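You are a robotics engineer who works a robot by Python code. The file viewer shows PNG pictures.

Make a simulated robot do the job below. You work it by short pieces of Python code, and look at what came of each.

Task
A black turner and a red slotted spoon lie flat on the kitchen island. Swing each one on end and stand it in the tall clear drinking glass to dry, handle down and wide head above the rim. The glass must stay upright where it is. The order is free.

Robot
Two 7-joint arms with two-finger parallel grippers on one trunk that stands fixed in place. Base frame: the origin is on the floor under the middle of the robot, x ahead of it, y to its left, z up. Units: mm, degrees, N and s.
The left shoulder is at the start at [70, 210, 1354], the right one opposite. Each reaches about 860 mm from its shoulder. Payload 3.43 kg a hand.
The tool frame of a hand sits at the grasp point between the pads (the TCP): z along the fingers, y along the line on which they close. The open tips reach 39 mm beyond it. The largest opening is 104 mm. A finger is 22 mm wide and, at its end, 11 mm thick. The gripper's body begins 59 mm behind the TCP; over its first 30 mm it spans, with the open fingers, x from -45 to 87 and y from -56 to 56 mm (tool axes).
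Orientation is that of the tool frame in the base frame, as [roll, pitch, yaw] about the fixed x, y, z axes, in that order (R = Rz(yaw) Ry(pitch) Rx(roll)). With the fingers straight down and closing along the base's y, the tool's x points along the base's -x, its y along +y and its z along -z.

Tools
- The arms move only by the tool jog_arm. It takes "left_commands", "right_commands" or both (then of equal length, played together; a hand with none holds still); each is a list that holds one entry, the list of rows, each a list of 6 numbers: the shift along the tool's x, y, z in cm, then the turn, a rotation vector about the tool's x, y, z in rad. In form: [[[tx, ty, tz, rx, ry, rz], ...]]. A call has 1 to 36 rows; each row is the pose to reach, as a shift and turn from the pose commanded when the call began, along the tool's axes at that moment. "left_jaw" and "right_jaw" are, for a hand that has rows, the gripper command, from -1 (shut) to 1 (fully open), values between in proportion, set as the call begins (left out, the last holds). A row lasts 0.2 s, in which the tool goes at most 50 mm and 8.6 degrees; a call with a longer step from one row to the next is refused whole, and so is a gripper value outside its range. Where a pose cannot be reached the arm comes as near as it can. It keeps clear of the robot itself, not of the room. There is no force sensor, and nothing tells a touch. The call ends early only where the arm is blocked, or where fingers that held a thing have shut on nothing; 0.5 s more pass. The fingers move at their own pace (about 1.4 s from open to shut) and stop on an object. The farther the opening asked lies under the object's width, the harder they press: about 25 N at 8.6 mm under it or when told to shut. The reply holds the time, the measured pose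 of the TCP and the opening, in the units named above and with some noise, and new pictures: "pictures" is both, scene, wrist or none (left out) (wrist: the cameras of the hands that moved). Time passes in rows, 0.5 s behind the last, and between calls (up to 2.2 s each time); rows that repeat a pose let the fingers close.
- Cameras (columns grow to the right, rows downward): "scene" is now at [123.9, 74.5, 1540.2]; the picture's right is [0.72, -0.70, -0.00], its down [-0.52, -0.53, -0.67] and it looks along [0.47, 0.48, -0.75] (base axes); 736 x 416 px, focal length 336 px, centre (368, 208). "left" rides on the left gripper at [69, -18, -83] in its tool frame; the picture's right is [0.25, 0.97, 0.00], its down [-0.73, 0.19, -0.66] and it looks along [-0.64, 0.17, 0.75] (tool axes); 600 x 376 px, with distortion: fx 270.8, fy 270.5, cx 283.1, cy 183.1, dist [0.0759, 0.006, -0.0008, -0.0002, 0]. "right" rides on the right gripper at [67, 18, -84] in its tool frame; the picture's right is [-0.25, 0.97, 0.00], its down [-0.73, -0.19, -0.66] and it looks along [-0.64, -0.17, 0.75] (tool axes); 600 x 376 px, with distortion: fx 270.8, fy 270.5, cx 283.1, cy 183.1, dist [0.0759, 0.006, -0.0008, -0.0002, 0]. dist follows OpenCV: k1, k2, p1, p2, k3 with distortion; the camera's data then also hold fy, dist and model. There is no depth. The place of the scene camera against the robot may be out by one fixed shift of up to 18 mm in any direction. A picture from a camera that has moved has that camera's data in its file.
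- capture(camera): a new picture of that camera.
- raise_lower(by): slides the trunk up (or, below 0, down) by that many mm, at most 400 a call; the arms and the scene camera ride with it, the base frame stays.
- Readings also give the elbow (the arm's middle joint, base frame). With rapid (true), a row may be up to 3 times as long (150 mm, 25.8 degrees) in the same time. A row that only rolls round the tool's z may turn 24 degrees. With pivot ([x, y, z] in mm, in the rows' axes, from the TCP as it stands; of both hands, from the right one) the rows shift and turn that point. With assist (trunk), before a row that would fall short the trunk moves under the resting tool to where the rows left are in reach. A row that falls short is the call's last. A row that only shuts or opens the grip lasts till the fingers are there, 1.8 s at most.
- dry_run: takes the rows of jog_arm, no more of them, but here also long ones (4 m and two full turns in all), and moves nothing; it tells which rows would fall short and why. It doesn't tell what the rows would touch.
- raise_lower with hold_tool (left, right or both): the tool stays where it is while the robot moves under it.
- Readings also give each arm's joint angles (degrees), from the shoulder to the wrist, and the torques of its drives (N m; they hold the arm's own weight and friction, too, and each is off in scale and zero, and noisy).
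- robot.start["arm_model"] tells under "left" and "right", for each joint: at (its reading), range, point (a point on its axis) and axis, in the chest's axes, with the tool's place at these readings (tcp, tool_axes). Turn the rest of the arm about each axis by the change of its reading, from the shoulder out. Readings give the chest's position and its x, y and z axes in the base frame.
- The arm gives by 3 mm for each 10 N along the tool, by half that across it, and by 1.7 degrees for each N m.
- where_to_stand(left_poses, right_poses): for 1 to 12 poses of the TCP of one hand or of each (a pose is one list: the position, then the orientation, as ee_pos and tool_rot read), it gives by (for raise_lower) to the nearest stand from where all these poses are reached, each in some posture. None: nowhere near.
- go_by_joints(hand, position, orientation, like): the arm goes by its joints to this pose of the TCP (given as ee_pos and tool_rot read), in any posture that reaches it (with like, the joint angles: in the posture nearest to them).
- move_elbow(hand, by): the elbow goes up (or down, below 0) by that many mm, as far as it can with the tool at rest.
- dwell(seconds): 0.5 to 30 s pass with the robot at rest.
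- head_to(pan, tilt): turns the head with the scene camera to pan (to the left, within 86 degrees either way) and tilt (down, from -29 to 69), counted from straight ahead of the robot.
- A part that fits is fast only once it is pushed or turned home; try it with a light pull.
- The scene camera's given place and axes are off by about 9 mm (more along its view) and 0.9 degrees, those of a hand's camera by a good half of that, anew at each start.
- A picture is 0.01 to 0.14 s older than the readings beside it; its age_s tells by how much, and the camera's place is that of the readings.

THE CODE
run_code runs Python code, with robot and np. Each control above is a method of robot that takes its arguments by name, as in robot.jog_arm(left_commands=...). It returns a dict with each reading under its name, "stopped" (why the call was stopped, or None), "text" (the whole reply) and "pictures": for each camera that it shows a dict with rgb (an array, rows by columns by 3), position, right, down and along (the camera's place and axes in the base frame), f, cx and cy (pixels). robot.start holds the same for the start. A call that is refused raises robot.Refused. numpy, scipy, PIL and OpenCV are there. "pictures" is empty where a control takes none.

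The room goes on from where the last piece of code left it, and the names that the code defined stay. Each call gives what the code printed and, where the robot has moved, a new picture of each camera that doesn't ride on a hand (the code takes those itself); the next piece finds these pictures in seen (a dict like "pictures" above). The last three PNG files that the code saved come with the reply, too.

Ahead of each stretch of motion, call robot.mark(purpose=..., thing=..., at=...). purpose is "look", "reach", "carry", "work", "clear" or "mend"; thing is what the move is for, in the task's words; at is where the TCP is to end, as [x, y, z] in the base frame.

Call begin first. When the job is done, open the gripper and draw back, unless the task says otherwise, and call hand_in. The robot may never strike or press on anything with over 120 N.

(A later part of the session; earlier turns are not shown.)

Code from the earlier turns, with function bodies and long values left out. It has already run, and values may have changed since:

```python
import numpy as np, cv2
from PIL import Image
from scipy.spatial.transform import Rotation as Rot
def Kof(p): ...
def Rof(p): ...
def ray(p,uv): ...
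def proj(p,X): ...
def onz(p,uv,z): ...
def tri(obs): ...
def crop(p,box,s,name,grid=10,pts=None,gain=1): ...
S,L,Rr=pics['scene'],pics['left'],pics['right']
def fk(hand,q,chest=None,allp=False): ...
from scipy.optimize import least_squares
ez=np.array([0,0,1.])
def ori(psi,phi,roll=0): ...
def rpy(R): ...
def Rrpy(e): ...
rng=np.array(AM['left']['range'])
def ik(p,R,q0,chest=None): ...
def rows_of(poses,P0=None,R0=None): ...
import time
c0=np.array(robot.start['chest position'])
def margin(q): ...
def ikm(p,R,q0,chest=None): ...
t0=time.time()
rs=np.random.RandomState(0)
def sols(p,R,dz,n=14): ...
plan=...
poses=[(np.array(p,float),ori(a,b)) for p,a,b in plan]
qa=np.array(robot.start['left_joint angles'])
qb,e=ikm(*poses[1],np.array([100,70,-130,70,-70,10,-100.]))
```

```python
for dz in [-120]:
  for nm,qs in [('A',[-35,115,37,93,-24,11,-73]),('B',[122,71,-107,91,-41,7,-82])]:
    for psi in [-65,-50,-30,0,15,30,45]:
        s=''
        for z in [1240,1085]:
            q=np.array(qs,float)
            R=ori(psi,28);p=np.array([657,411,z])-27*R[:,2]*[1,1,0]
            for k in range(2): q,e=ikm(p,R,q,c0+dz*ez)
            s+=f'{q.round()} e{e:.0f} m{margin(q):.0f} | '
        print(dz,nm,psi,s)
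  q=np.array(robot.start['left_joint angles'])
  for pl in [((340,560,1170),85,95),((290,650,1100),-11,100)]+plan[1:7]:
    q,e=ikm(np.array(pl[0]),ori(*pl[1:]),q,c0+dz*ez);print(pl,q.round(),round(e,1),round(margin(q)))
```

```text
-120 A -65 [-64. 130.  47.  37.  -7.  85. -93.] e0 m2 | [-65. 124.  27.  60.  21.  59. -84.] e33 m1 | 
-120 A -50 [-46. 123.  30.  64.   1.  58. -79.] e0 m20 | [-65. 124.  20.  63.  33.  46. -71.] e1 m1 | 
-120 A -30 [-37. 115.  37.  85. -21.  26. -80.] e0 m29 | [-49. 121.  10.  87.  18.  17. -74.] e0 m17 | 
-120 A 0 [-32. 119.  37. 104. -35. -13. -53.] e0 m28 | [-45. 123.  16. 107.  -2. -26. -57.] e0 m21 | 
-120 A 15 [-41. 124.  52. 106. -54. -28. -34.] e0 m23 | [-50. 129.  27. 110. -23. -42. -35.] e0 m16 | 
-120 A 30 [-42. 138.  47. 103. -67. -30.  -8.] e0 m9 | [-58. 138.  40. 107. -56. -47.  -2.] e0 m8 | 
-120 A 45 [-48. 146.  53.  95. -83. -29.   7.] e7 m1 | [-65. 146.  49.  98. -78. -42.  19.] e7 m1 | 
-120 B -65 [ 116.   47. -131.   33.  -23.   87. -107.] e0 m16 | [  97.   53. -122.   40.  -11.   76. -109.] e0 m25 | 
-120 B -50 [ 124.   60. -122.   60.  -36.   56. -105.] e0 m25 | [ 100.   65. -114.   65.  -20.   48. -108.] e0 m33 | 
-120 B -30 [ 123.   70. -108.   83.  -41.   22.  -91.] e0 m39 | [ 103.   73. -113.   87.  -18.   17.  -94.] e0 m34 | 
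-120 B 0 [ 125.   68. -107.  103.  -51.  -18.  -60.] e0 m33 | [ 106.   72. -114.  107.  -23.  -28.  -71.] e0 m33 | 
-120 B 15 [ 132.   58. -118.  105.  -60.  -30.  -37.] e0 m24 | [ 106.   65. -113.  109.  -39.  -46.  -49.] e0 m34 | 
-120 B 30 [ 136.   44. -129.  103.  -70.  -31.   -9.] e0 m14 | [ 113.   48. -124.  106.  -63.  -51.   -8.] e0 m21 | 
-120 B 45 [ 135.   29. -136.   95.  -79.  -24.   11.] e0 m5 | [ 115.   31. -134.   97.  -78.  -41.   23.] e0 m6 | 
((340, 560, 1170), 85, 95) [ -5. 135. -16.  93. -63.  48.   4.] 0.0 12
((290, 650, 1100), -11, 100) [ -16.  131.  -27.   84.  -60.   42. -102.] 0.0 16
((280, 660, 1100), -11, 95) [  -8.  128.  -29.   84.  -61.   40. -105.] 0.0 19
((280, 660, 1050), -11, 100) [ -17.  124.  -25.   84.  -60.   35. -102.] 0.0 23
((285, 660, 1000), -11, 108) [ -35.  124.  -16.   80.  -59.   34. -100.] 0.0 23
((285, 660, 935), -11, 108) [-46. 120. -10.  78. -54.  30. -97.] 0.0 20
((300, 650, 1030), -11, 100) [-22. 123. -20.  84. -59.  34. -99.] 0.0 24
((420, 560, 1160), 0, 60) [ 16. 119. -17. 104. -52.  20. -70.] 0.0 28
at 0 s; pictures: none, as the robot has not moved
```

```python
views=[]
def snap(r,cams=('scene','left','right')):
    d={'read':r}
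    for c in cams: d[c]=robot.capture(camera=c)['pictures'][c]
    views.append(d);return d
def big(p,name,s=2):
    im=Image.fromarray(p['rgb']); im.resize((im.width*s,im.height*s),Image.LANCZOS).save(name)
views.append({'read':robot.start,'scene':S,'left':L,'right':Rr})
robot.mark(purpose='reach',thing='black turner',at=[330,648,1100])
r=robot.raise_lower(by=-120);print(r['text'])
v=snap(r)
for c in ['scene','left','right']: big(v[c],c+'.png');print(v[c]['position'])
```

```text
time: 2.1
left_ee_pos: [370.2, 465.2, 1224.2]
left_tool_rot: [-180.0, 0.0, -180.0]
left_finger_gap: 104.1
left_joint angles: [-4.5, 138.6, 5.1, 103.4, -73.8, 46.2, 114.8]
left_joint torques: [8.25, 13.72, 7.86, -3.44, 0.01, 0.0, 0.1]
left_elbow: [121.0, 442.3, 1498.0]
right_ee_pos: [438.4, 83.2, 1252.9]
right_tool_rot: [-179.8, 0.0, -180.0]
right_finger_gap: 103.8
right_joint angles: [149.2, -9.5, -120.6, 83.4, -52.5, 62.3, -171.9]
right_joint torques: [12.21, 7.9, 2.87, -6.96, 0.28, 0.07, 0.06]
right_elbow: [260.0, -125.6, 1526.9]
trunk travel left (down, up): [-729.0, 211.0]
chest position: [3.2, 2.9, 1234.2]
chest axes: [[1.0, 0.0, -0.0025], [0.0, 1.0, -0.002], [0.0025, 0.002, 1.0]]
head pan, tilt: [45.6, 48.1]
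[ 123.1   73.9 1420.7]
[ 301.4  446.5 1307.7]
[ 371.1   98.8 1335.3]
at 2 s; pictures: scene, scene.png, left.png, right.png
```

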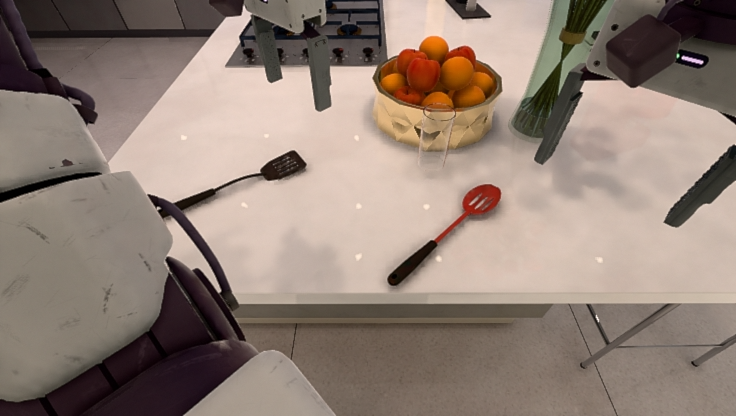

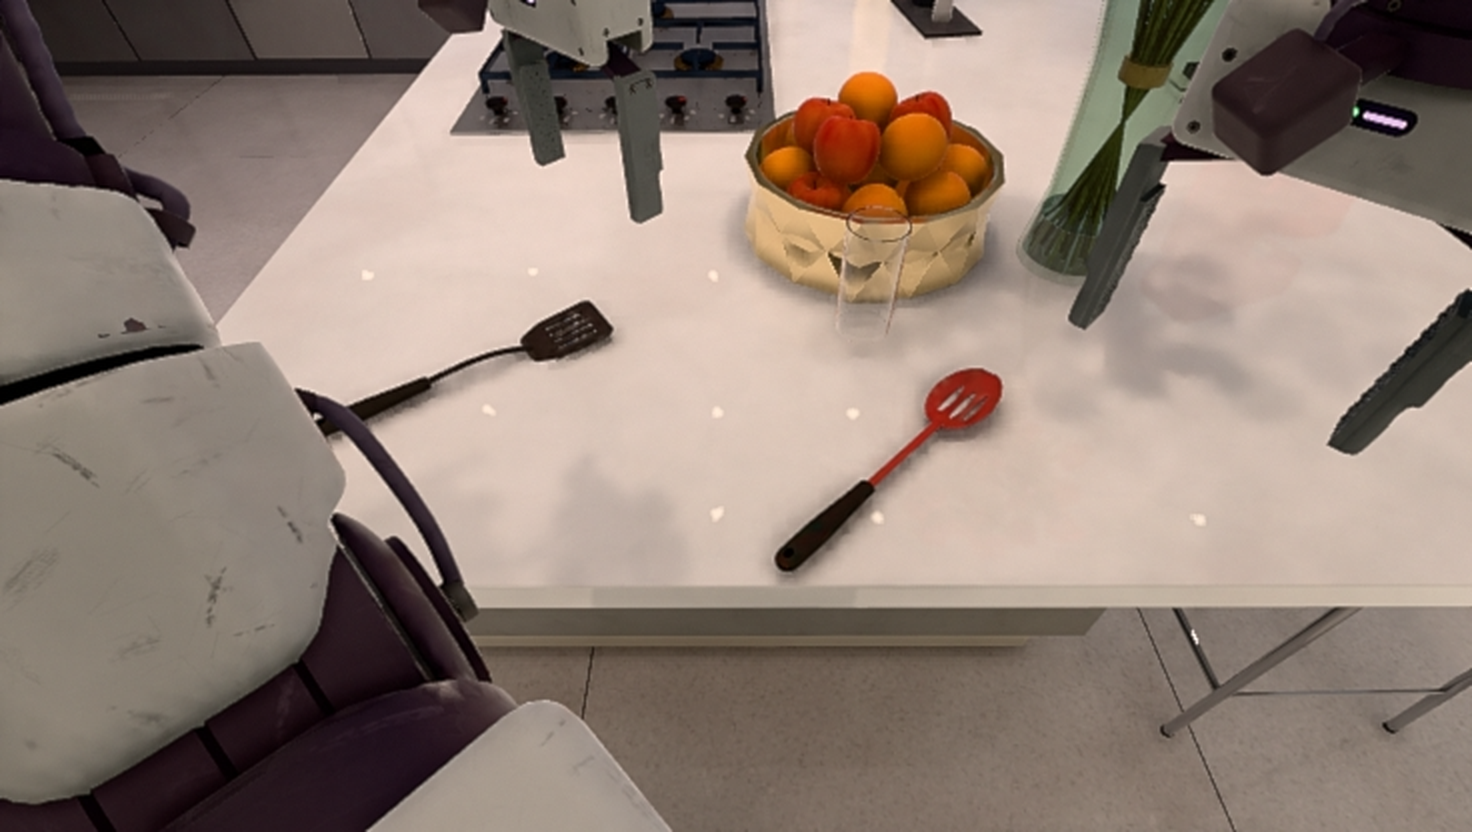

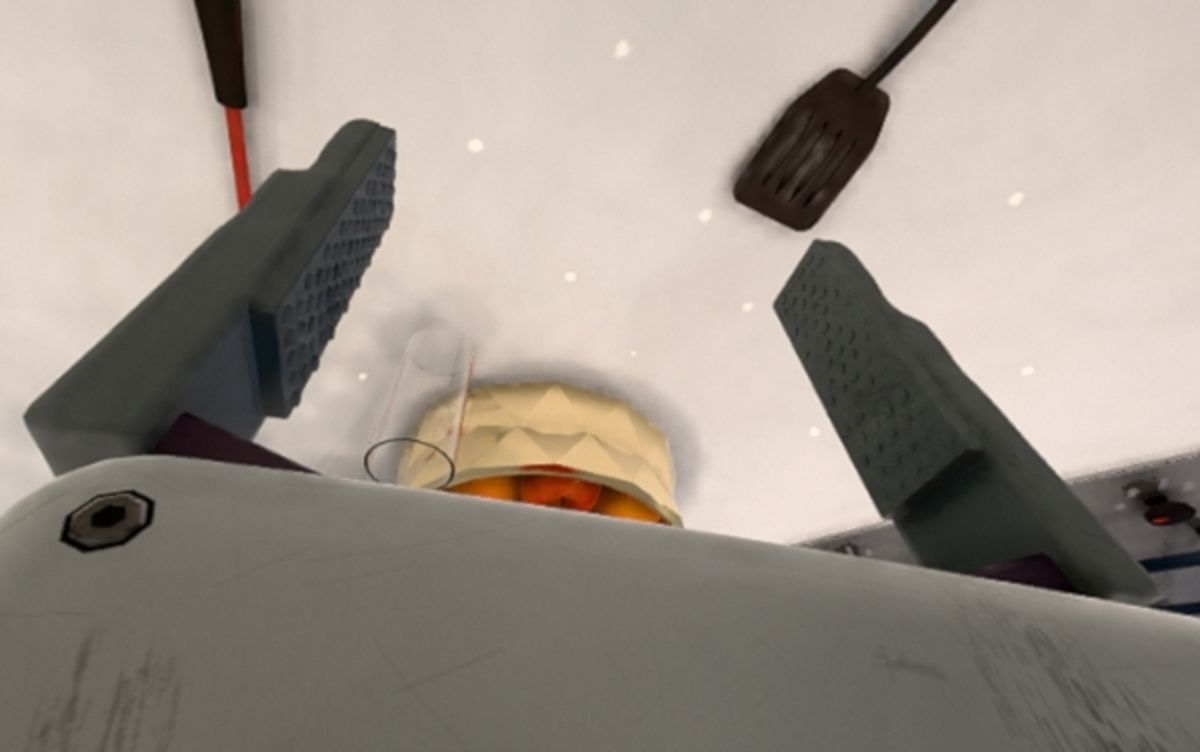

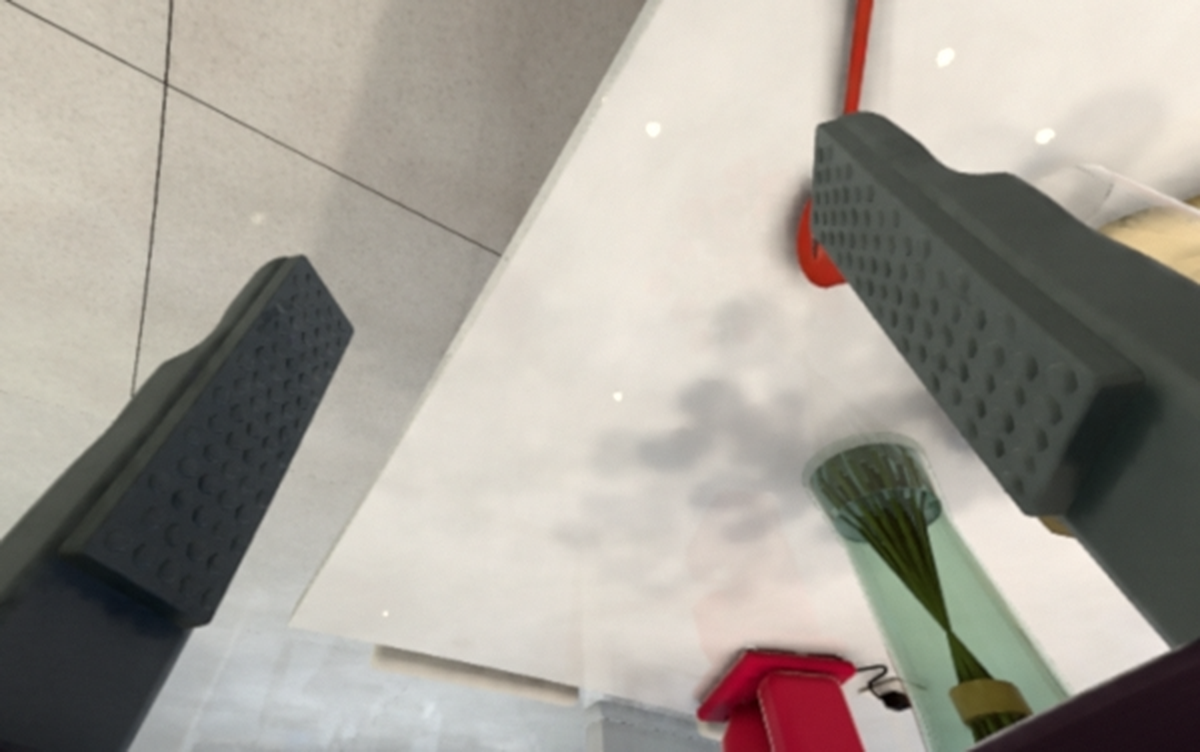

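```python
from scipy.interpolate import PchipInterpolator
cmdP=np.array([370.5,465.4,1224.0]);cmdR=ori(180,90)
cur=np.array([*cmdP,180,90,0.])
def pose6(w): return np.array(w[:3],float),ori(*w[3:6])
def path(wps,vmm=38,vdeg=7.8,posef=pose6,ease=2):
    W=np.array(wps,float)
    def dist(a,b):
        (p,R),(p2,R2)=posef(a),posef(b)
        return max(np.linalg.norm(p2-p)/vmm,np.degrees(Rot.from_matrix(R.T@R2).magnitude())/vdeg)
    t=np.r_[0,np.cumsum([sum(dist(a+(b-a)*k/8,a+(b-a)*(k+1)/8) for k in range(8)) for a,b in zip(W[:-1],W[1:])])]
    f=PchipInterpolator(t,W);tt=np.linspace(0,t[-1],300);D=f(tt)
    s=np.r_[0,np.cumsum([dist(a,b) for a,b in zip(D[:-1],D[1:])])]
    n=2
    while True:
        w=np.array([min(1,(i+1)/(ease+1),(n-i)/(ease+1)) for i in range(n)])
        if w.sum()>=s[-1]:break
        n+=1
    ss=np.cumsum(w)/w.sum()*s[-1]
    return [posef(x) for x in f(np.interp(ss,s,tt))]
def go(ps,jaw=None,dry=False):
    global cmdP,cmdR
    rows=rows_of(ps)
    d=robot.dry_run(left_commands=[rows])['text']
    if dry or 'would fall short' in d:
        print(len(rows),d);return None
    kw={} if jaw is None else {'left_jaw':jaw}
    r=robot.jog_arm(left_commands=[rows],**kw)
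    cmdP,cmdR=ps[-1]
    Rm=Rrpy(r['left_tool_rot'])
    print(len(rows),'rows; stopped',r['stopped'],'pos',r['left_ee_pos'],'err',(np.array(r['left_ee_pos'])-cmdP).round(1),np.degrees(Rot.from_matrix(Rm@cmdR.T).as_rotvec()).round(2),'gap',r['left_finger_gap'],'q',r['left_joint angles'],'tq',r['left_joint torques'],'chest',r['chest position'])
    return r
def jawof(mm): return mm/104*2-1
tgt=np.array([325,650,1085,-11,93,0.])
robot.mark(purpose='reach',thing='black turner',at=[325,650,1085])
r=go(path([cur,tgt]),jaw=jawof(50))
if r:
    cur=tgt;v=snap(r)
    for c in ['left']: big(v[c],c+'.png')
```

```text
27 rows; stopped None pos [323.0, 649.2, 1086.1] err [-2.  -0.8  1.1] [-0.28  0.16  0.12] gap 50.0 q [-18.9, 136.6, -37.1, 87.8, -31.7, 45.7, -86.5] tq [9.8, 19.79, 4.58, -3.92, -0.18, 0.03, 0.04] chest [3.4, 2.1, 1233.0]
at 9 s; pictures: scene, left.png
```

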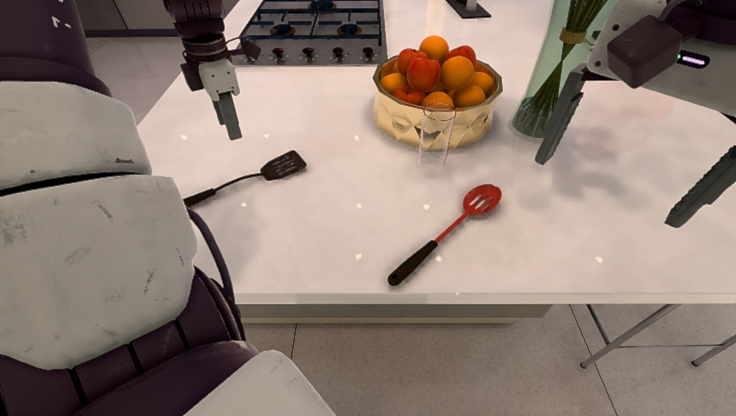

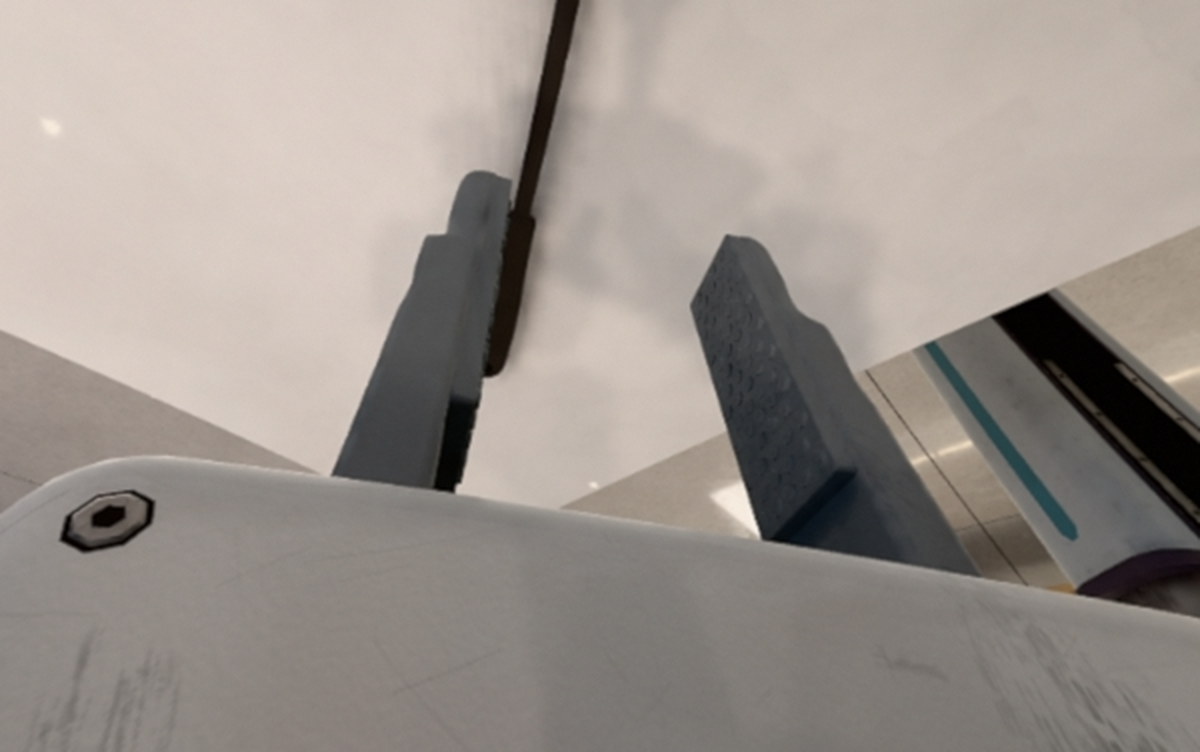

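```python
def montage(items,name,s=8,cols=4,gain=1.5):
    ims=[]
    for it in items:
        p,(u,v_)=it[:2];h=22
        crop(p,(int(u)-h,int(v_)-h,int(u)+h,int(v_)+h),s,'/tmp/t.jpg',grid=5,pts=[(u,v_)]+list(it[2] if len(it)>2 else []),gain=gain);ims.append(Image.open('/tmp/t.jpg').copy())
    w=ims[0].width+4;M=Image.new('RGB',(w*cols,w*((len(ims)+cols-1)//cols)))
    for i,im in enumerate(ims):M.paste(im,((i%cols)*w,(i//cols)*w))
    M.save(name)
V=views
montage([(V[2]['left'],(261,106.5)),(V[2]['left'],(244.5,188)),(V[2]['left'],(255,90)),(V[2]['left'],(363,117)),(V[2]['left'],(345,152)),
 (V[1]['left'],(435.5,41)),(V[1]['left'],(117,53.5)),(V[1]['left'],(197,64.5)),(V[1]['left'],(407,119)),(V[1]['left'],(386.5,152)),(V[1]['left'],(368,98)),(V[1]['left'],(402,115))],'a.png')
montage([(V[1]['scene'],(261.5,174)),(V[1]['scene'],(214,190.5)),(V[1]['scene'],(435,242.5)),(V[1]['scene'],(467,212.5)),(V[1]['scene'],(496,186)),(V[1]['scene'],(390,284)),
 (V[1]['scene'],(294,150)),(V[1]['scene'],(306,164)),(V[1]['scene'],(322,108)),(V[1]['scene'],(275,80)),(V[2]['scene'],(235,138)),(V[2]['scene'],(541,161))],'b.png')
```

```text
at 9 s; pictures: a.png, b.png
```

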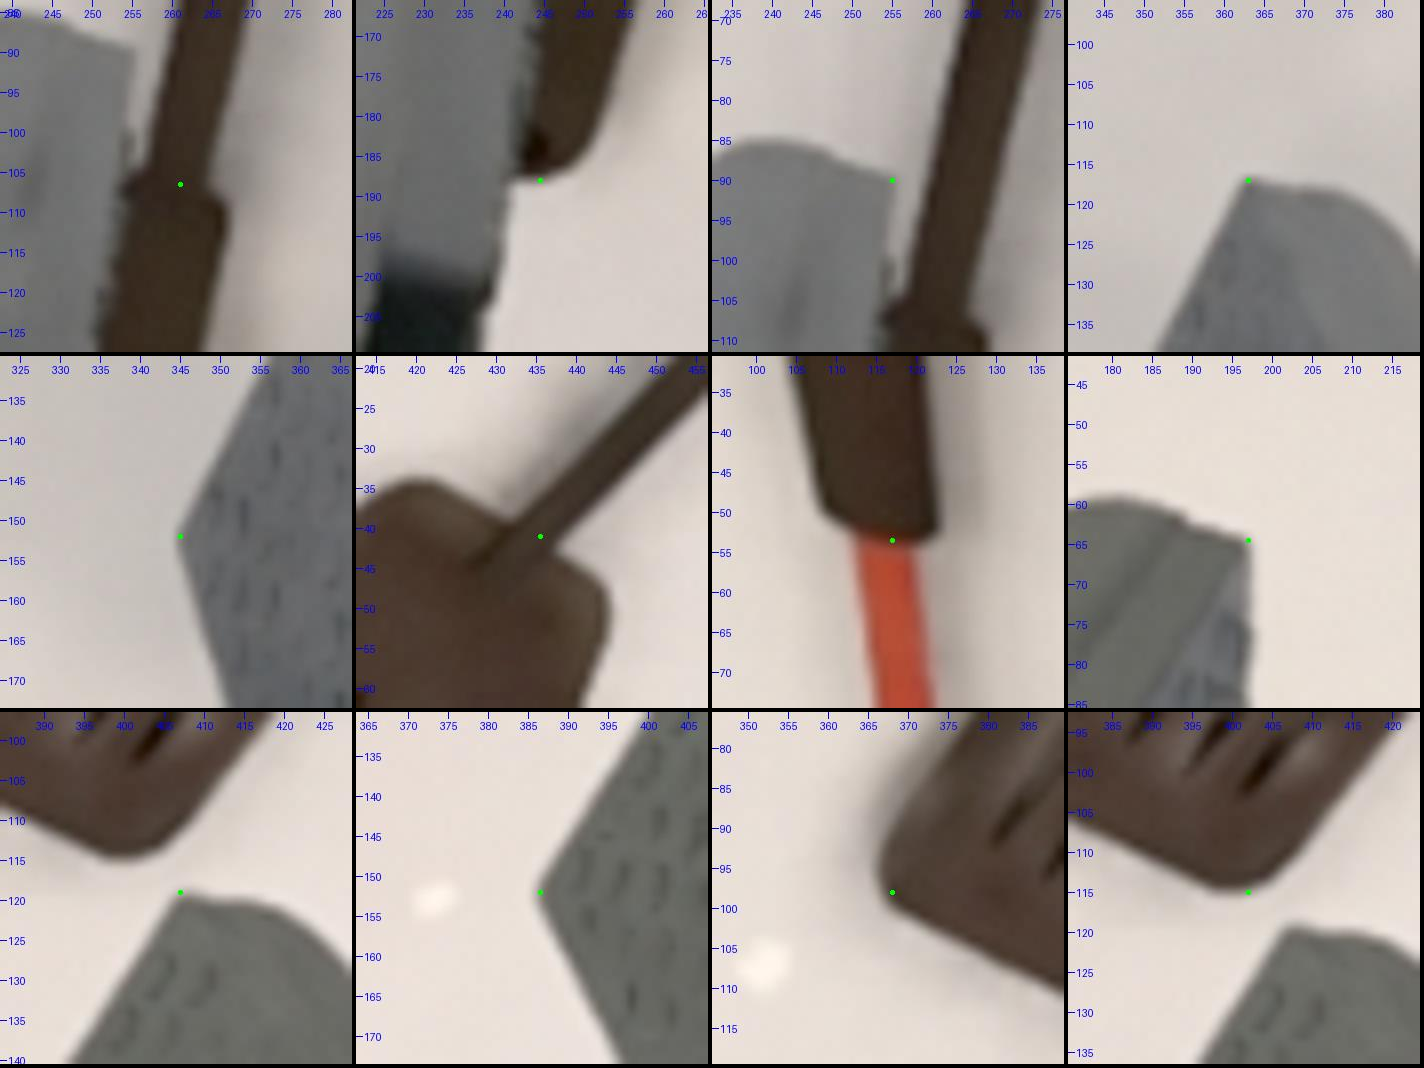

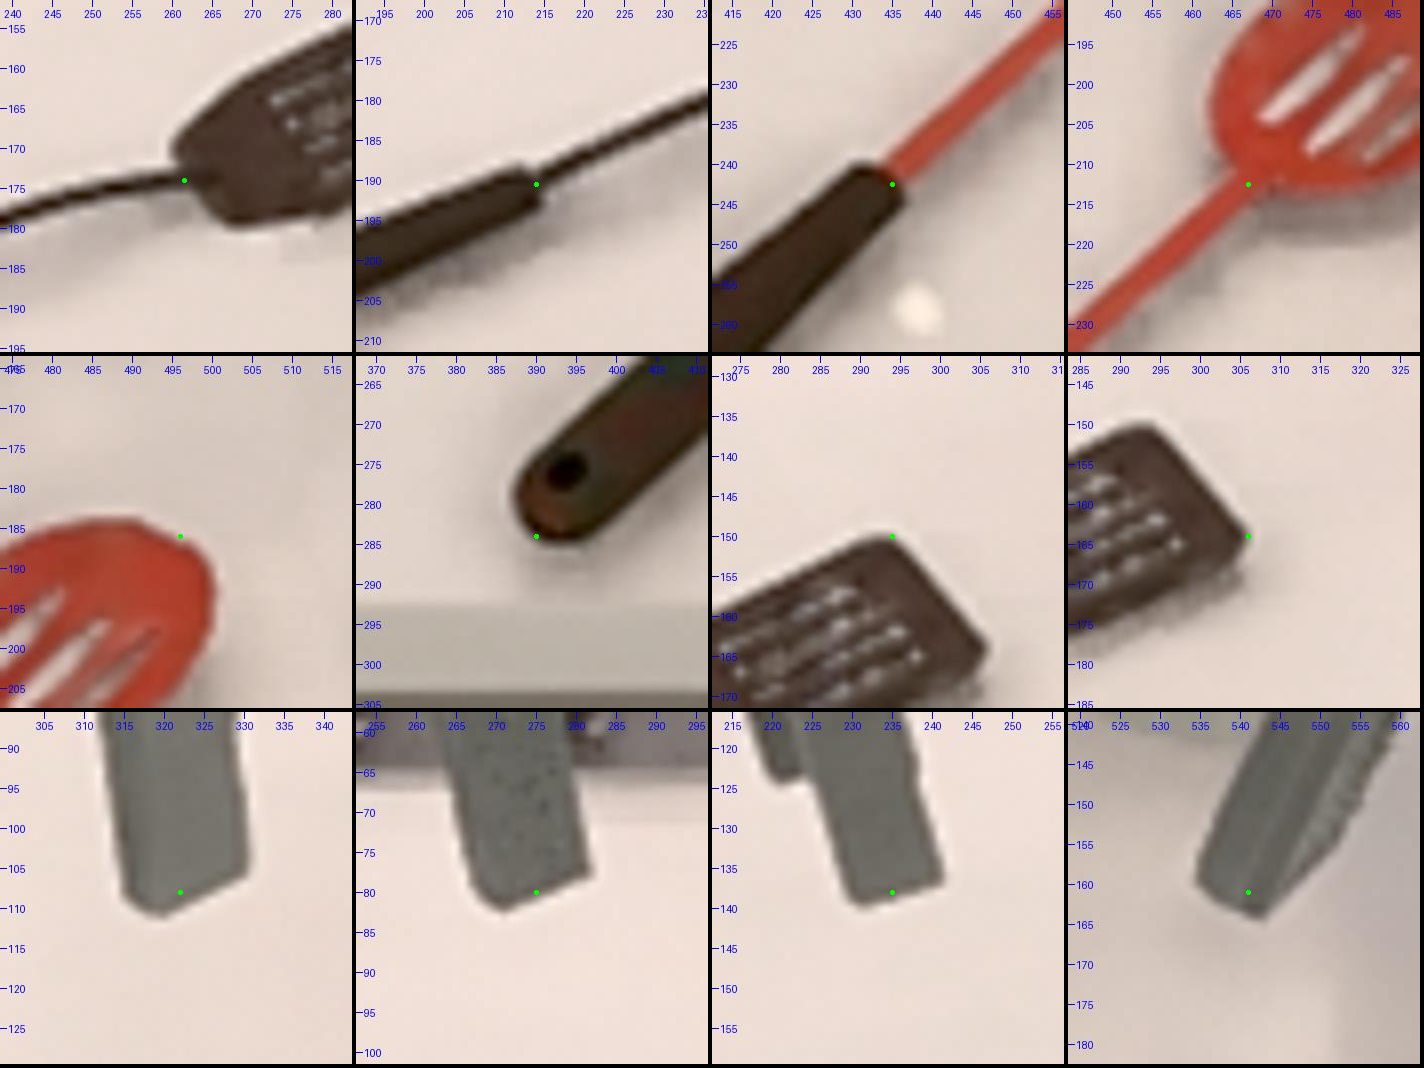

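```python
def toolpose(v,h='left'):
    return np.array(v['read'][h+'_ee_pos']),Rrpy(v['read'][h+'_tool_rot'])
for i in range(3):
    P,R=toolpose(V[i]);p=V[i]['left'];print((R.T@(p['position']-P)).round(1),(R.T@Rof(p)).T.round(3).tolist())
def tray(v,uv):
    P,R=toolpose(v);o,d=ray(v['left'],uv);return R.T@(o-P),R.T@d
for i,uv,x in [(1,(197,64.5),11),(1,(407,119),11),(1,(386.3,152),-11),(2,(255.3,89.8),11),(2,(362.7,116.7),11),(2,(344.7,152),-11)]:
    o,d=tray(V[i],uv);print(i,(o+d*(x-o[0])/d[0]).round(1))
from scipy.ndimage import map_coordinates,gaussian_filter
def gray(p): return p['rgb'].astype(float).mean(2)
def edgepts(p,a,b,n=6,w=4):
    g=gaussian_filter(gray(p),0.7);a=np.array(a,float);b=np.array(b,float);t=(b-a)/np.linalg.norm(b-a);nn=np.array([-t[1],t[0]]);out=[]
    s=np.arange(-w,w+.01,.1)
    for k in np.linspace(0,1,n):
        c=a+(b-a)*k
        pr=np.mean([map_coordinates(g,(c+t*j+s[:,None]*nn).T[::-1],order=3,mode='nearest') for j in range(-3,4)],0)
        out.append(c+nn*s[np.argmax(np.abs(np.gradient(pr)))])
    return np.array(out)
def rimpts(p,c,ax,angs,w=2.5):
    g=gray(p);out=[];s=np.arange(-w,w+.01,.1)
    A=np.array(ax,float)
    for a in np.radians(angs):
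        e=A@[np.cos(a),np.sin(a)];t=A@[-np.sin(a),np.cos(a)];t/=np.linalg.norm(t);nn=np.array([t[1],-t[0]]);q=np.array(c)+e
        pr=np.mean([map_coordinates(g,(q+t*j+s[:,None]*nn).T[::-1],order=3) for j in (-1,0,1)],0)
        out.append(q+nn*s[np.argmin(pr)])
    return np.array(out)
E=[('near',0,'scene',edgepts(V[0]['scene'],(260,322.5),(720,323))),('near',1,'scene',edgepts(V[1]['scene'],(260,292.5),(720,293))),
   ('near',0,'right',edgepts(V[0]['right'],(305,15),(165,265),w=5)),('near',1,'right',edgepts(V[1]['right'],(322,15),(155,300),w=5)),
   ('near',2,'left',edgepts(V[2]['left'],(8,168),(150,232))),
   ('side',0,'scene',edgepts(V[0]['scene'],(150,171),(228,52))),('side',1,'scene',edgepts(V[1]['scene'],(115,155),(205,42))),
   ('side',2,'left',np.r_[edgepts(V[2]['left'],(290,250),(355,220),n=3),edgepts(V[2]['left'],(535,141),(592,116),n=3)])]
RIM=[(0,'scene',rimpts(V[0]['scene'],(431.7,157.7),[[14.2,0],[1,8.3]],np.arange(-20,201,30))),
     (1,'scene',rimpts(V[1]['scene'],(439,111.5),[[16,0],[1,8.3]],np.arange(0,181,25))),
     (0,'left',rimpts(V[0]['left'],(217.6,181.4),[[18,0],[2,13]],np.arange(90,390,30))),
     (1,'left',rimpts(V[1]['left'],(204.5,232),[[22,0],[2.5,13.3]],np.arange(150,390,30))),
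     (0,'right',np.array([(524,95.7),(535,89),(545,85.7),(555,84.7),(562,86.7),(566.3,94),(564.5,102),(559,109.5),(553,114.7)]))]
for e in E: print(e[:3],e[3].round(1).tolist())
montage([(V[i][c],pts.mean(0),pts) for i,c,pts in RIM]+[(V[e[1]][e[2]],e[3][k]) for e in E[2:4] for k in (0,2,4)],'a.png')
```

```text
[ 69.3 -18.6 -84.3] [[0.253, 0.968, 0.0], [-0.73, 0.191, -0.656], [-0.635, 0.166, 0.755]]
[ 68.8 -18.7 -83.5] [[0.254, 0.967, 0.002], [-0.73, 0.193, -0.655], [-0.634, 0.165, 0.755]]
[ 69.  -16.7 -83.4] [[0.253, 0.968, 0.003], [-0.729, 0.193, -0.657], [-0.636, 0.164, 0.754]]
1 [ 11.  -50.2  66. ]
1 [11.  72.6 66.1]
1 [-11.   70.1  61.9]
2 [ 11.  -16.7  53.9]
2 [11.  43.2 54.1]
2 [-11.   41.6  50.6]
('near', 0, 'scene') [[260.0, 322.3], [352.0, 322.4], [444.0, 322.2], [536.0, 322.2], [628.0, 321.6], [720.0, 324.0]]
('near', 1, 'scene') [[260.0, 293.1], [352.0, 292.5], [444.0, 291.9], [536.0, 291.9], [628.0, 291.5], [720.0, 293.3]]
('near', 0, 'right') [[300.8, 12.7], [273.9, 63.3], [246.8, 113.8], [219.3, 164.0], [192.9, 215.0], [162.8, 263.8]]
('near', 1, 'right') [[321.9, 14.9], [284.3, 69.5], [251.1, 126.6], [217.9, 183.7], [186.6, 241.9], [151.9, 298.2]]
('near', 2, 'left') [[8.0, 167.9], [36.5, 180.5], [65.0, 193.1], [93.4, 205.9], [121.8, 218.8], [150.1, 231.8]]
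('side', 0, 'scene') [[150.3, 171.2], [165.9, 147.4], [181.6, 123.7], [197.4, 100.0], [213.1, 76.2], [228.7, 52.4]]
('side', 1, 'scene') [[114.1, 154.3], [132.3, 131.8], [150.5, 109.4], [168.8, 87.0], [186.9, 64.5], [205.2, 42.1]]
('side', 2, 'left') [[289.4, 248.6], [321.9, 233.7], [354.5, 218.9], [534.5, 139.8], [563.2, 127.8], [591.8, 115.5]]
at 9 s; pictures: a.png
```

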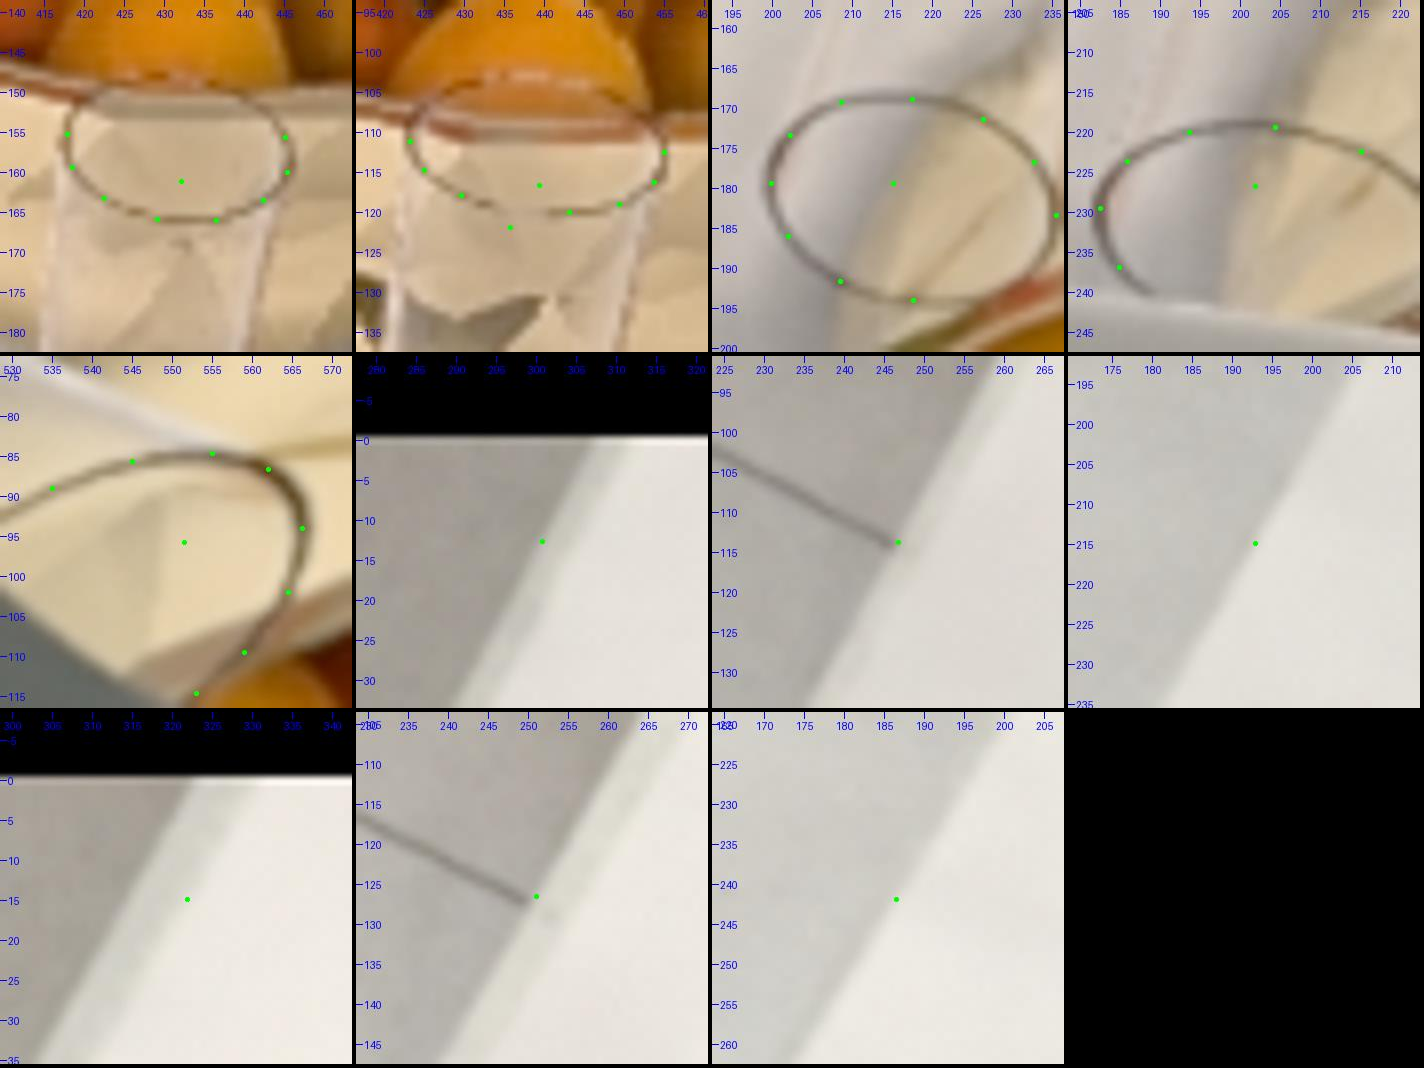

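```python
RIM[1]=(1,'scene',np.delete(RIM[1][2],4,0))
E2=[('near',0,'scene',E[0][3][:5]),('near',1,'scene',E[1][3][:5]),E[4],E[5],E[6],E[7],
    ('near',0,'right',np.array([(307.3,10),(300,23.5),(252.5,112.5)])),('near',1,'right',np.array([(325.3,10),(313.5,30),(257.5,125)]))]
PT={'t_neck':[(0,'scene',(272.5,208.5)),(1,'scene',(261.5,173.7)),(0,'left',(404,19.7)),(1,'left',(434.5,41))],
    't_ferr':[(0,'scene',(231,225.3)),(1,'scene',(214,190)),(2,'left',(260.5,106.3))],
    't_end':[(0,'scene',(179.5,250)),(2,'left',(242.5,188))],
    't_c1':[(0,'scene',(301.5,186)),(1,'scene',(293.5,150.3)),(0,'left',(380,84.5)),(1,'left',(401,114.7))],
    't_c2':[(0,'scene',(312,200)),(1,'scene',(306,164.3)),(0,'left',(351.5,69)),(1,'left',(367,98))],
    's_ferr':[(0,'scene',(427.3,275)),(1,'scene',(434.7,242)),(0,'left',(147.5,30)),(1,'left',(116,53.3))],
    's_neck':[(0,'scene',(457,246.5)),(1,'scene',(466.5,212.3)),(0,'right',(395.5,57.5))],
    's_slot':[(0,'scene',(468.5,237)),(1,'scene',(480.5,202.7)),(0,'right',(392,82))],
    's_tip':[(0,'scene',(482,222.3)),(1,'scene',(495.3,186.5)),(0,'right',(394.5,108.7))],
    's_hole':[(0,'scene',(390.7,307.7)),(1,'scene',(393.7,275.8))]}
# finger corners: view, cam, hand, sx, sy, uv, sigma
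FG=[(1,'left','left',1,-1,(197,64.5),.5),(1,'left','left',1,1,(407,119),.5),(1,'left','left',-1,1,(386.3,152),.5),
    (2,'left','left',1,-1,(255.3,89.8),.5),(2,'left','left',1,1,(362.7,116.7),.5),(2,'left','left',-1,1,(344.7,152),.5),
    (1,'right','right',1,1,(407.7,61.5),.7),(1,'right','right',-1,1,(404.5,114),.7),(1,'right','right',1,-1,(151.3,126.5),.7),(1,'right','right',-1,-1,(176.7,164.5),.7),
    (1,'scene','left',-1,1,(282,78),.8),(1,'scene','left',1,1,(271,82.5),.8),(1,'scene','right',1,1,(542.7,164.5),1.),(2,'scene','left',1,1,(241.5,136.5),1.5),(2,'scene','left',-1,-1,(221,124.7),1.)]
CAMS=['scene','left','right']
def corr(p,d,e=None):
    q=dict(p);R=Rof(p);U,_,Wt=np.linalg.svd(R);R=U@Wt
    pos=p['position']+R@d[:3];R=R@Rot.from_rotvec(np.radians(d[3:6])).as_matrix()
    if e is not None: pos=pos+e[:3];R=Rot.from_rotvec(np.radians(e[3:])).as_matrix()@R
    q['position']=pos;q['right'],q['down'],q['along']=R.T;return q
def bundle(verbose=True):
    par={};
    for c in CAMS: par['c'+c]=np.zeros(6)
    used=sorted({(i,c) for o in PT.values() for i,c,_ in o}|{(e[1],e[2]) for e in E2}|{(i,c) for i,c,_ in RIM}|{(f[0],f[1]) for f in FG})
    for u in used: par[u]=np.zeros(6)
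    for k,o in PT.items(): par[k]=tri([(V[i][c],uv) for i,c,uv in o])[0]
    par['tab']=np.array([895,410,45.,600]);par['rim']=np.array([657,411,1040,33.]);par['fg']=np.array([1.,10.7])
    gk=lambda f:int(round(V[f[0]]['read'][f[2]+'_finger_gap']/4))*4
    for f in FG: par[f'tip{gk(f)}']=np.array([30.])
    keys=list(par);idx=np.cumsum([0]+[len(par[k]) for k in keys])
    def un(x): return {k:x[a:b] for k,a,b in zip(keys,idx[:-1],idx[1:])}
    def res(x,lab=False):
        P=un(x);C={u:corr(V[u[0]][u[1]],P['c'+u[1]],P[u]) for u in used};o=[]
        o.append(('ps',P['cscene']/[12,12,15,.9,.9,.9]))
        for c in CAMS[1:]:o.append(('p'+c,P['c'+c]/[5,5,7,.5,.5,.5]))
        for u in used:o.append((u,P[u]/[.5,.5,.5,.08,.08,.08]))
        for k,ob in PT.items():
            o.append((k,np.concatenate([(proj(C[i,c],P[k])[0]-uv)/.6 for i,c,uv in ob])))
        z,d1,a,d2=P['tab'];a=np.radians(a)
        for n,i,c,pts in E2:
            nn,d=(np.array([np.cos(a),np.sin(a),0]),d1) if n=='near' else (np.array([-np.sin(a),np.cos(a),0]),d2)
            N=np.cross(nn*d+z*ez-C[i,c]['position'],np.cross(ez,nn));N/=np.linalg.norm(N)
            o.append(((n,i,c),np.array([N@ray(C[i,c],uv)[1] for uv in pts])*C[i,c]['f']/1.0))
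        for i,c,pts in RIM:
            o.append((('rim',i,c),np.array([np.linalg.norm(onz(C[i,c],uv,P['rim'][2])-P['rim'][:3])-P['rim'][3] for uv in pts])/np.linalg.norm(C[i,c]['position']-P['rim'][:3])*C[i,c]['f']/.8))
        for f in FG:
            i,c,h,sx,sy,uv,sg=f;T,R=toolpose(V[i],h);g=V[i]['read'][h+'_finger_gap']
            Xt=np.array([sx*P['fg'][1],sy*(g+P['fg'][0])/2,P[f'tip{gk(f)}'][0]])
            if c==h: o.append((f[:5],(proj(corr(NOM[h],P['c'+h]),Xt)[0]-uv)/sg))
            else: o.append((f[:5],(proj(C[i,c],T+R@Xt)[0]-uv)/sg))
        o.append(('fgp',np.r_[(P['fg']-[1,10.8])/[1.2,.4],(P['tip104']-39)/.7]))
        return o if lab else np.concatenate([b for a,b in o])
    s=least_squares(res,np.concatenate([par[k] for k in keys]),loss='soft_l1',f_scale=1.5,x_scale='jac',max_nfev=25)
    P=un(s.x);sd=un(np.sqrt(np.diag(np.linalg.pinv(s.jac.T@s.jac))))
    for k in keys:
        if isinstance(k,str):print(k,P[k].round(2),'+-',sd[k].round(1))
    for a,b in res(s.x,True):
        if np.abs(b).max()>1.7:print('res',a,b.round(1))
    return P
NOM={}
for h in ['left','right']:
    ps=[];Rs=[]
    for v in V:
        T,R=toolpose(v,h);ps.append(R.T@(v[h]['position']-T));Rs.append(R.T@Rof(v[h]))
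    q=dict(V[0][h]);q['position']=np.mean(ps,0);q['right'],q['down'],q['along']=np.mean(Rs,0).T;NOM[h]=q;print(q['position'])
B=bundle()
```

```text
[ 69.02252282 -18.01603373 -83.74683047]
[ 67.4488927   15.80950221 -83.24924797]
cscene [-10.67 -14.34 -14.59  -0.21   0.91   1.79] +- [3.7 3.5 3.1 0.3 0.3 0.3]
cleft [-13.28   2.41   3.39  -1.39   1.32   0.65] +- [0.8 2.1 2.5 0.4 0.3 0.2]
cright [ 4.35 -5.68 22.93 -1.12  0.08 -0.03] +- [0.6 2.1 2.3 0.4 0.2 0.1]
t_neck [362.61 669.15 905.5 ] +- [2.5 4.7 6.6]
t_ferr [228.06 670.42 957.73] +- [3.  2.4 4.7]
t_end [107.53 691.7  968.91] +- [4.2 2.8 5. ]
t_c1 [469.32 687.98 901.05] +- [3.7 5.7 7.2]
t_c2 [454.33 619.32 905.17] +- [3.2 4.3 6.4]
s_ferr [487.83 259.56 896.98] +- [3.3 2.  5.5]
s_neck [607.13 259.74 883.34] +- [5.4 2.3 7.6]
s_slot [652.94 254.35 882.64] +- [6.3 2.6 8.2]
s_tip [701.57 251.53 901.27] +- [7.4 3.1 8.9]
s_hole [362.74 262.13 917.74] +- [ 8.5  6.1 19. ]
tab [782.27 474.31  42.27 778.21] +- [12.9  5.2  0.3 15.6]
rim [ 676.94  412.23 1035.99   33.39] +- [3.3 2.  4.3 0.4]
fg [ 1.24 10.6 ] +- [0.6 0.1]
tip104 [41.94] +- [3.]
tip48 [32.85] +- [3.]
res ps [-0.9 -1.2 -1.  -0.2  1.   2. ]
res pleft [-2.7  0.5  0.5 -2.8  2.6  1.3]
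res pright [ 0.9 -1.1  3.3 -2.2  0.2 -0.1]
res (0, 'scene') [ 0.1 -0.2  1.6  2.3 -1.2 -0.2]
res (2, 'left') [  0.7  -3.3  -0.6  -2.2 112.2   1.3]
res t_ferr [-17.9   0.8 -23.7  -5.4   1.1  -1.9]
res t_end [-27.7  -1.4   0.9  -1.1]
res s_tip [ 0.2 -1.  -1.2 -0.8 -3.6 -0.6]
res ('near', 0, 'scene') [-2.9 -1.5  0.3  1.8  3.3]
res ('near', 1, 'scene') [0.3 2.5 4.5 5.5 6.5]
res ('near', 2, 'left') [ 63.5  49.8  34.3  16.5  -3.3 -25.1]
res ('side', 1, 'scene') [1.8 1.8 1.7 1.6 1.5 1.4]
res ('side', 2, 'left') [   1.7  -25.   -50.9 -144.9 -152.4 -158.9]
res ('near', 0, 'right') [-7.6 -7.1 -1.9]
res ('near', 1, 'right') [-5.4 -4.8 -0.4]
res (1, 'left', 'left', 1, -1) [-3.   1.5]
res (1, 'scene', 'left', -1, 1) [2.5 3.5]
res (1, 'scene', 'left', 1, 1) [2.2 4.3]
res (2, 'scene', 'left', -1, -1) [0.  2.9]
res fgp [ 0.2 -0.5  4.2]
at 9 s; pictures: none, as the robot has not moved
```

```python
for n,i,c,pts in E2:
    X=np.array([onz(V[i][c],uv,895) for uv in pts]);print(n,i,c,X[[0,-1],:2].round().tolist(),((X[:,0]*(1 if n=='near' else -1)+X[:,1])/2**.5).round())
for k,o in PT.items(): print(k,tri([(V[i][c],uv) for i,c,uv in o]),[onz(V[i][c],uv,905)[:2].round().tolist() for i,c,uv in o])
print({k:v for k,v in V[2]['left'].items() if k!='rgb'})
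```

```text
near 0 scene [[162.0, 419.0], [683.0, -88.0]] [411. 413. 415. 417. 420.]
near 1 scene [[183.0, 399.0], [636.0, -40.0]] [411. 414. 417. 419. 421.]
near 2 left [[136.0, 984.0], [7.0, 851.0]] [792. 763. 731. 694. 653. 607.]
side 0 scene [[180.0, 1022.0], [729.0, 1569.0]] [595. 595. 595. 594. 594. 594.]
side 1 scene [[130.0, 970.0], [598.0, 1434.0]] [594. 594. 593. 593. 592. 591.]
side 2 left [[-28.0, 616.0], [257.0, 328.0]] [455. 384. 321.  95.  71.  50.]
near 0 right [[470.0, 116.0], [624.0, -38.0]] [414. 414. 415.]
near 1 right [[454.0, 136.0], [595.0, -8.0]] [417. 417. 415.]
t_neck (array([353.9, 674.1, 879.9]), [2.9, 2.2, 2.3, 3.1]) [[346.0, 648.0], [345.0, 646.0], [349.0, 664.0], [350.0, 664.0]]
t_ferr (array([246.5, 674. , 900.4]), [3.3, 4.0, 7.2]) [[243.0, 672.0], [243.0, 673.0], [256.0, 670.0]]
t_end (array([123.2, 695.3, 897.1]), [1.0, 1.0]) [[123.0, 689.0], [132.0, 693.0]]
t_c1 (array([461. , 690.1, 880.1]), [3.7, 2.0, 1.5, 2.9]) [[447.0, 662.0], [447.0, 664.0], [452.0, 678.0], [453.0, 679.0]]
t_c2 (array([446.3, 620.3, 885.6]), [2.3, 2.4, 2.0, 2.3]) [[436.0, 601.0], [437.0, 602.0], [439.0, 614.0], [440.0, 615.0]]
s_ferr (array([475.7, 254.8, 900.6]), [2.7, 1.7, 3.1, 1.1]) [[476.0, 253.0], [475.0, 254.0], [471.0, 258.0], [473.0, 258.0]]
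s_neck (array([587.7, 257.8, 897.8]), [3.9, 1.1, 4.4]) [[583.0, 252.0], [580.0, 255.0], [585.0, 260.0]]
s_slot (array([636.2, 255.2, 891.6]), [2.3, 1.2, 3.5]) [[625.0, 249.0], [623.0, 249.0], [630.0, 255.0]]
s_tip (array([691.3, 256.6, 901.2]), [3.7, 1.6, 5.2]) [[686.0, 252.0], [688.0, 254.0], [690.0, 261.0]]
s_hole (array([358.7, 252.3, 921.4]), [0.4, 0.4]) [[365.0, 257.0], [366.0, 258.0]]
{'position': array([ 398.3,  652.2, 1165.6]), 'right': array([ 0.0652, -0.9979, -0.0114]), 'down': array([-0.7158, -0.0548,  0.6962]), 'along': array([-0.6952, -0.0372, -0.7178]), 'f': 270.8, 'cx': 283.1, 'cy': 183.1, 'fy': 270.5, 'dist': array([ 0.0759,  0.006 , -0.0008, -0.0002,  0.    ]), 'model': 'radial', 'age_s': 0.038}
at 9 s; pictures: none, as the robot has not moved
```

```python
E2[2]=('side',)+E2[2][1:];E2[5]=('near',)+E2[5][1:]
B=bundle()
```

```text
cscene [  0.43 -11.37  -6.88   0.48   0.17   0.7 ] +- [1.9 2.7 2.3 0.2 0.2 0.2]
cleft [-11.4    8.93  -1.91  -0.51   0.61   0.12] +- [0.5 1.8 2.1 0.2 0.2 0.1]
cright [ 3.76e+00  3.20e-01  1.86e+01 -5.00e-02  2.90e-01 -1.00e-02] +- [0.5 1.8 2.1 0.2 0.2 0.1]
t_neck [359.22 658.84 917.21] +- [1.3 3.1 4.7]
t_ferr [254.25 676.75 925.72] +- [1.  1.  3.2]
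t_end [133.64 698.85 923.45] +- [1.7 1.3 3.4]
t_c1 [461.53 674.01 918.17] +- [2.2 3.8 5.4]
t_c2 [448.03 608.36 921.02] +- [1.9 2.8 4.8]
s_ferr [481.36 257.47 919.41] +- [1.9 1.1 3.8]
s_neck [588.59 256.17 918.81] +- [3.4 1.9 5.6]
s_slot [632.26 251.95 917.52] +- [4.  1.9 5.9]
s_tip [679.47 250.96 933.96] +- [4.8 2.  6.2]
s_hole [367.85 259.93 929.18] +- [ 7.   5.3 15.8]
tab [912.84 421.74  44.95 594.61] +- [3.1 0.9 0.2 3.6]
rim [ 665.4   409.4  1050.77   32.46] +- [2.  1.3 3.2 0.3]
fg [ 1.61 10.51] +- [0.5 0.1]
tip104 [36.41] +- [2.6]
tip48 [26.7] +- [2.6]
res pleft [-2.3  1.8 -0.3 -1.   1.2  0.2]
res pright [ 0.8  0.1  2.7 -0.1  0.6 -0. ]
res fgp [ 0.5 -0.7 -3.7]
at 9 s; pictures: none, as the robot has not moved
```

```python
def cam(i,c): return corr(V[i][c],B['c'+c],B.get((i%len(V),c)))
def onplane(p,uv,P0,n):
    o,d=ray(p,uv);return o+d*((P0-o)@n)/(d@n)
dT=B['t_neck']-B['t_end'];dT[2]=0;dT/=np.linalg.norm(dT);nT=np.cross(ez,dT);hT=np.degrees(np.arctan2(dT[1],dT[0]))
def shaft_profile():
  for i,us,v0 in [(1,range(218,260,5),lambda u:190-(u-214)*.4),(0,range(235,271,5),lambda u:225-(u-231)*.45)]:
    g=gray(V[i]['scene']);o=[]
    for u in us:
        a=int(v0(u))-6;col=g[a:a+13,u];w=np.clip(np.percentile(col,60)*.85-col,0,None);vv=a+(w*np.arange(13)).sum()/w.sum()
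        X=onplane(cam(i,'scene'),(u,vv),B['t_ferr'],nT);o.append((round(float((X-B['t_end'])@dT)),round(float(X[2]),1)))
    print(o)
shaft_profile();print(hT)
G=B['t_ferr']+dT*42;G[2]=927
Rg=ori(hT,106);Pg=G-Rg[:,2]*11
tgt=np.array([*(Pg-Rg[:,2]*42),hT,106,0]);print(G,Pg,tgt)
robot.mark(purpose='reach',thing='black turner',at=[float(x) for x in Pg])
r=go(path([cur,tgt],vmm=32),jaw=jawof(22))
if r:
    cur=tgt;v=snap(r);big(v['left'],'left.png');crop(v['scene'],(180,110,320,210),8,'a.png',gain=1.3)
```

```text
[(131, 925.4), (142, 927.0), (154, 927.8), (165, 928.7), (176, 928.4), (187, 927.3), (199, 925.9), (209, 921.7), (220, 917.9)]
[(132, 926.3), (145, 927.5), (158, 928.8), (170, 928.5), (183, 927.8), (196, 924.1), (208, 921.4), (221, 917.3)]
-10.056941197895632
[295.6007047  669.41894422 927.        ] [298.58612784 668.88947384 937.57387866] [309.98501617 666.86785967 977.94686988 -10.0569412  106.
   0.        ]
6 rows; stopped None pos [310.0, 666.5, 977.5] err [ 0.  -0.4 -0.4] [0.02 0.1  0.16] gap 22.0 q [-43.6, 131.9, -28.4, 80.3, -31.2, 42.0, -83.5] tq [11.58, 15.89, 3.0, -3.71, -0.65, 0.15, 0.04] chest [3.8, 2.2, 1233.0]
at 11 s; pictures: scene, left.png, a.png
```

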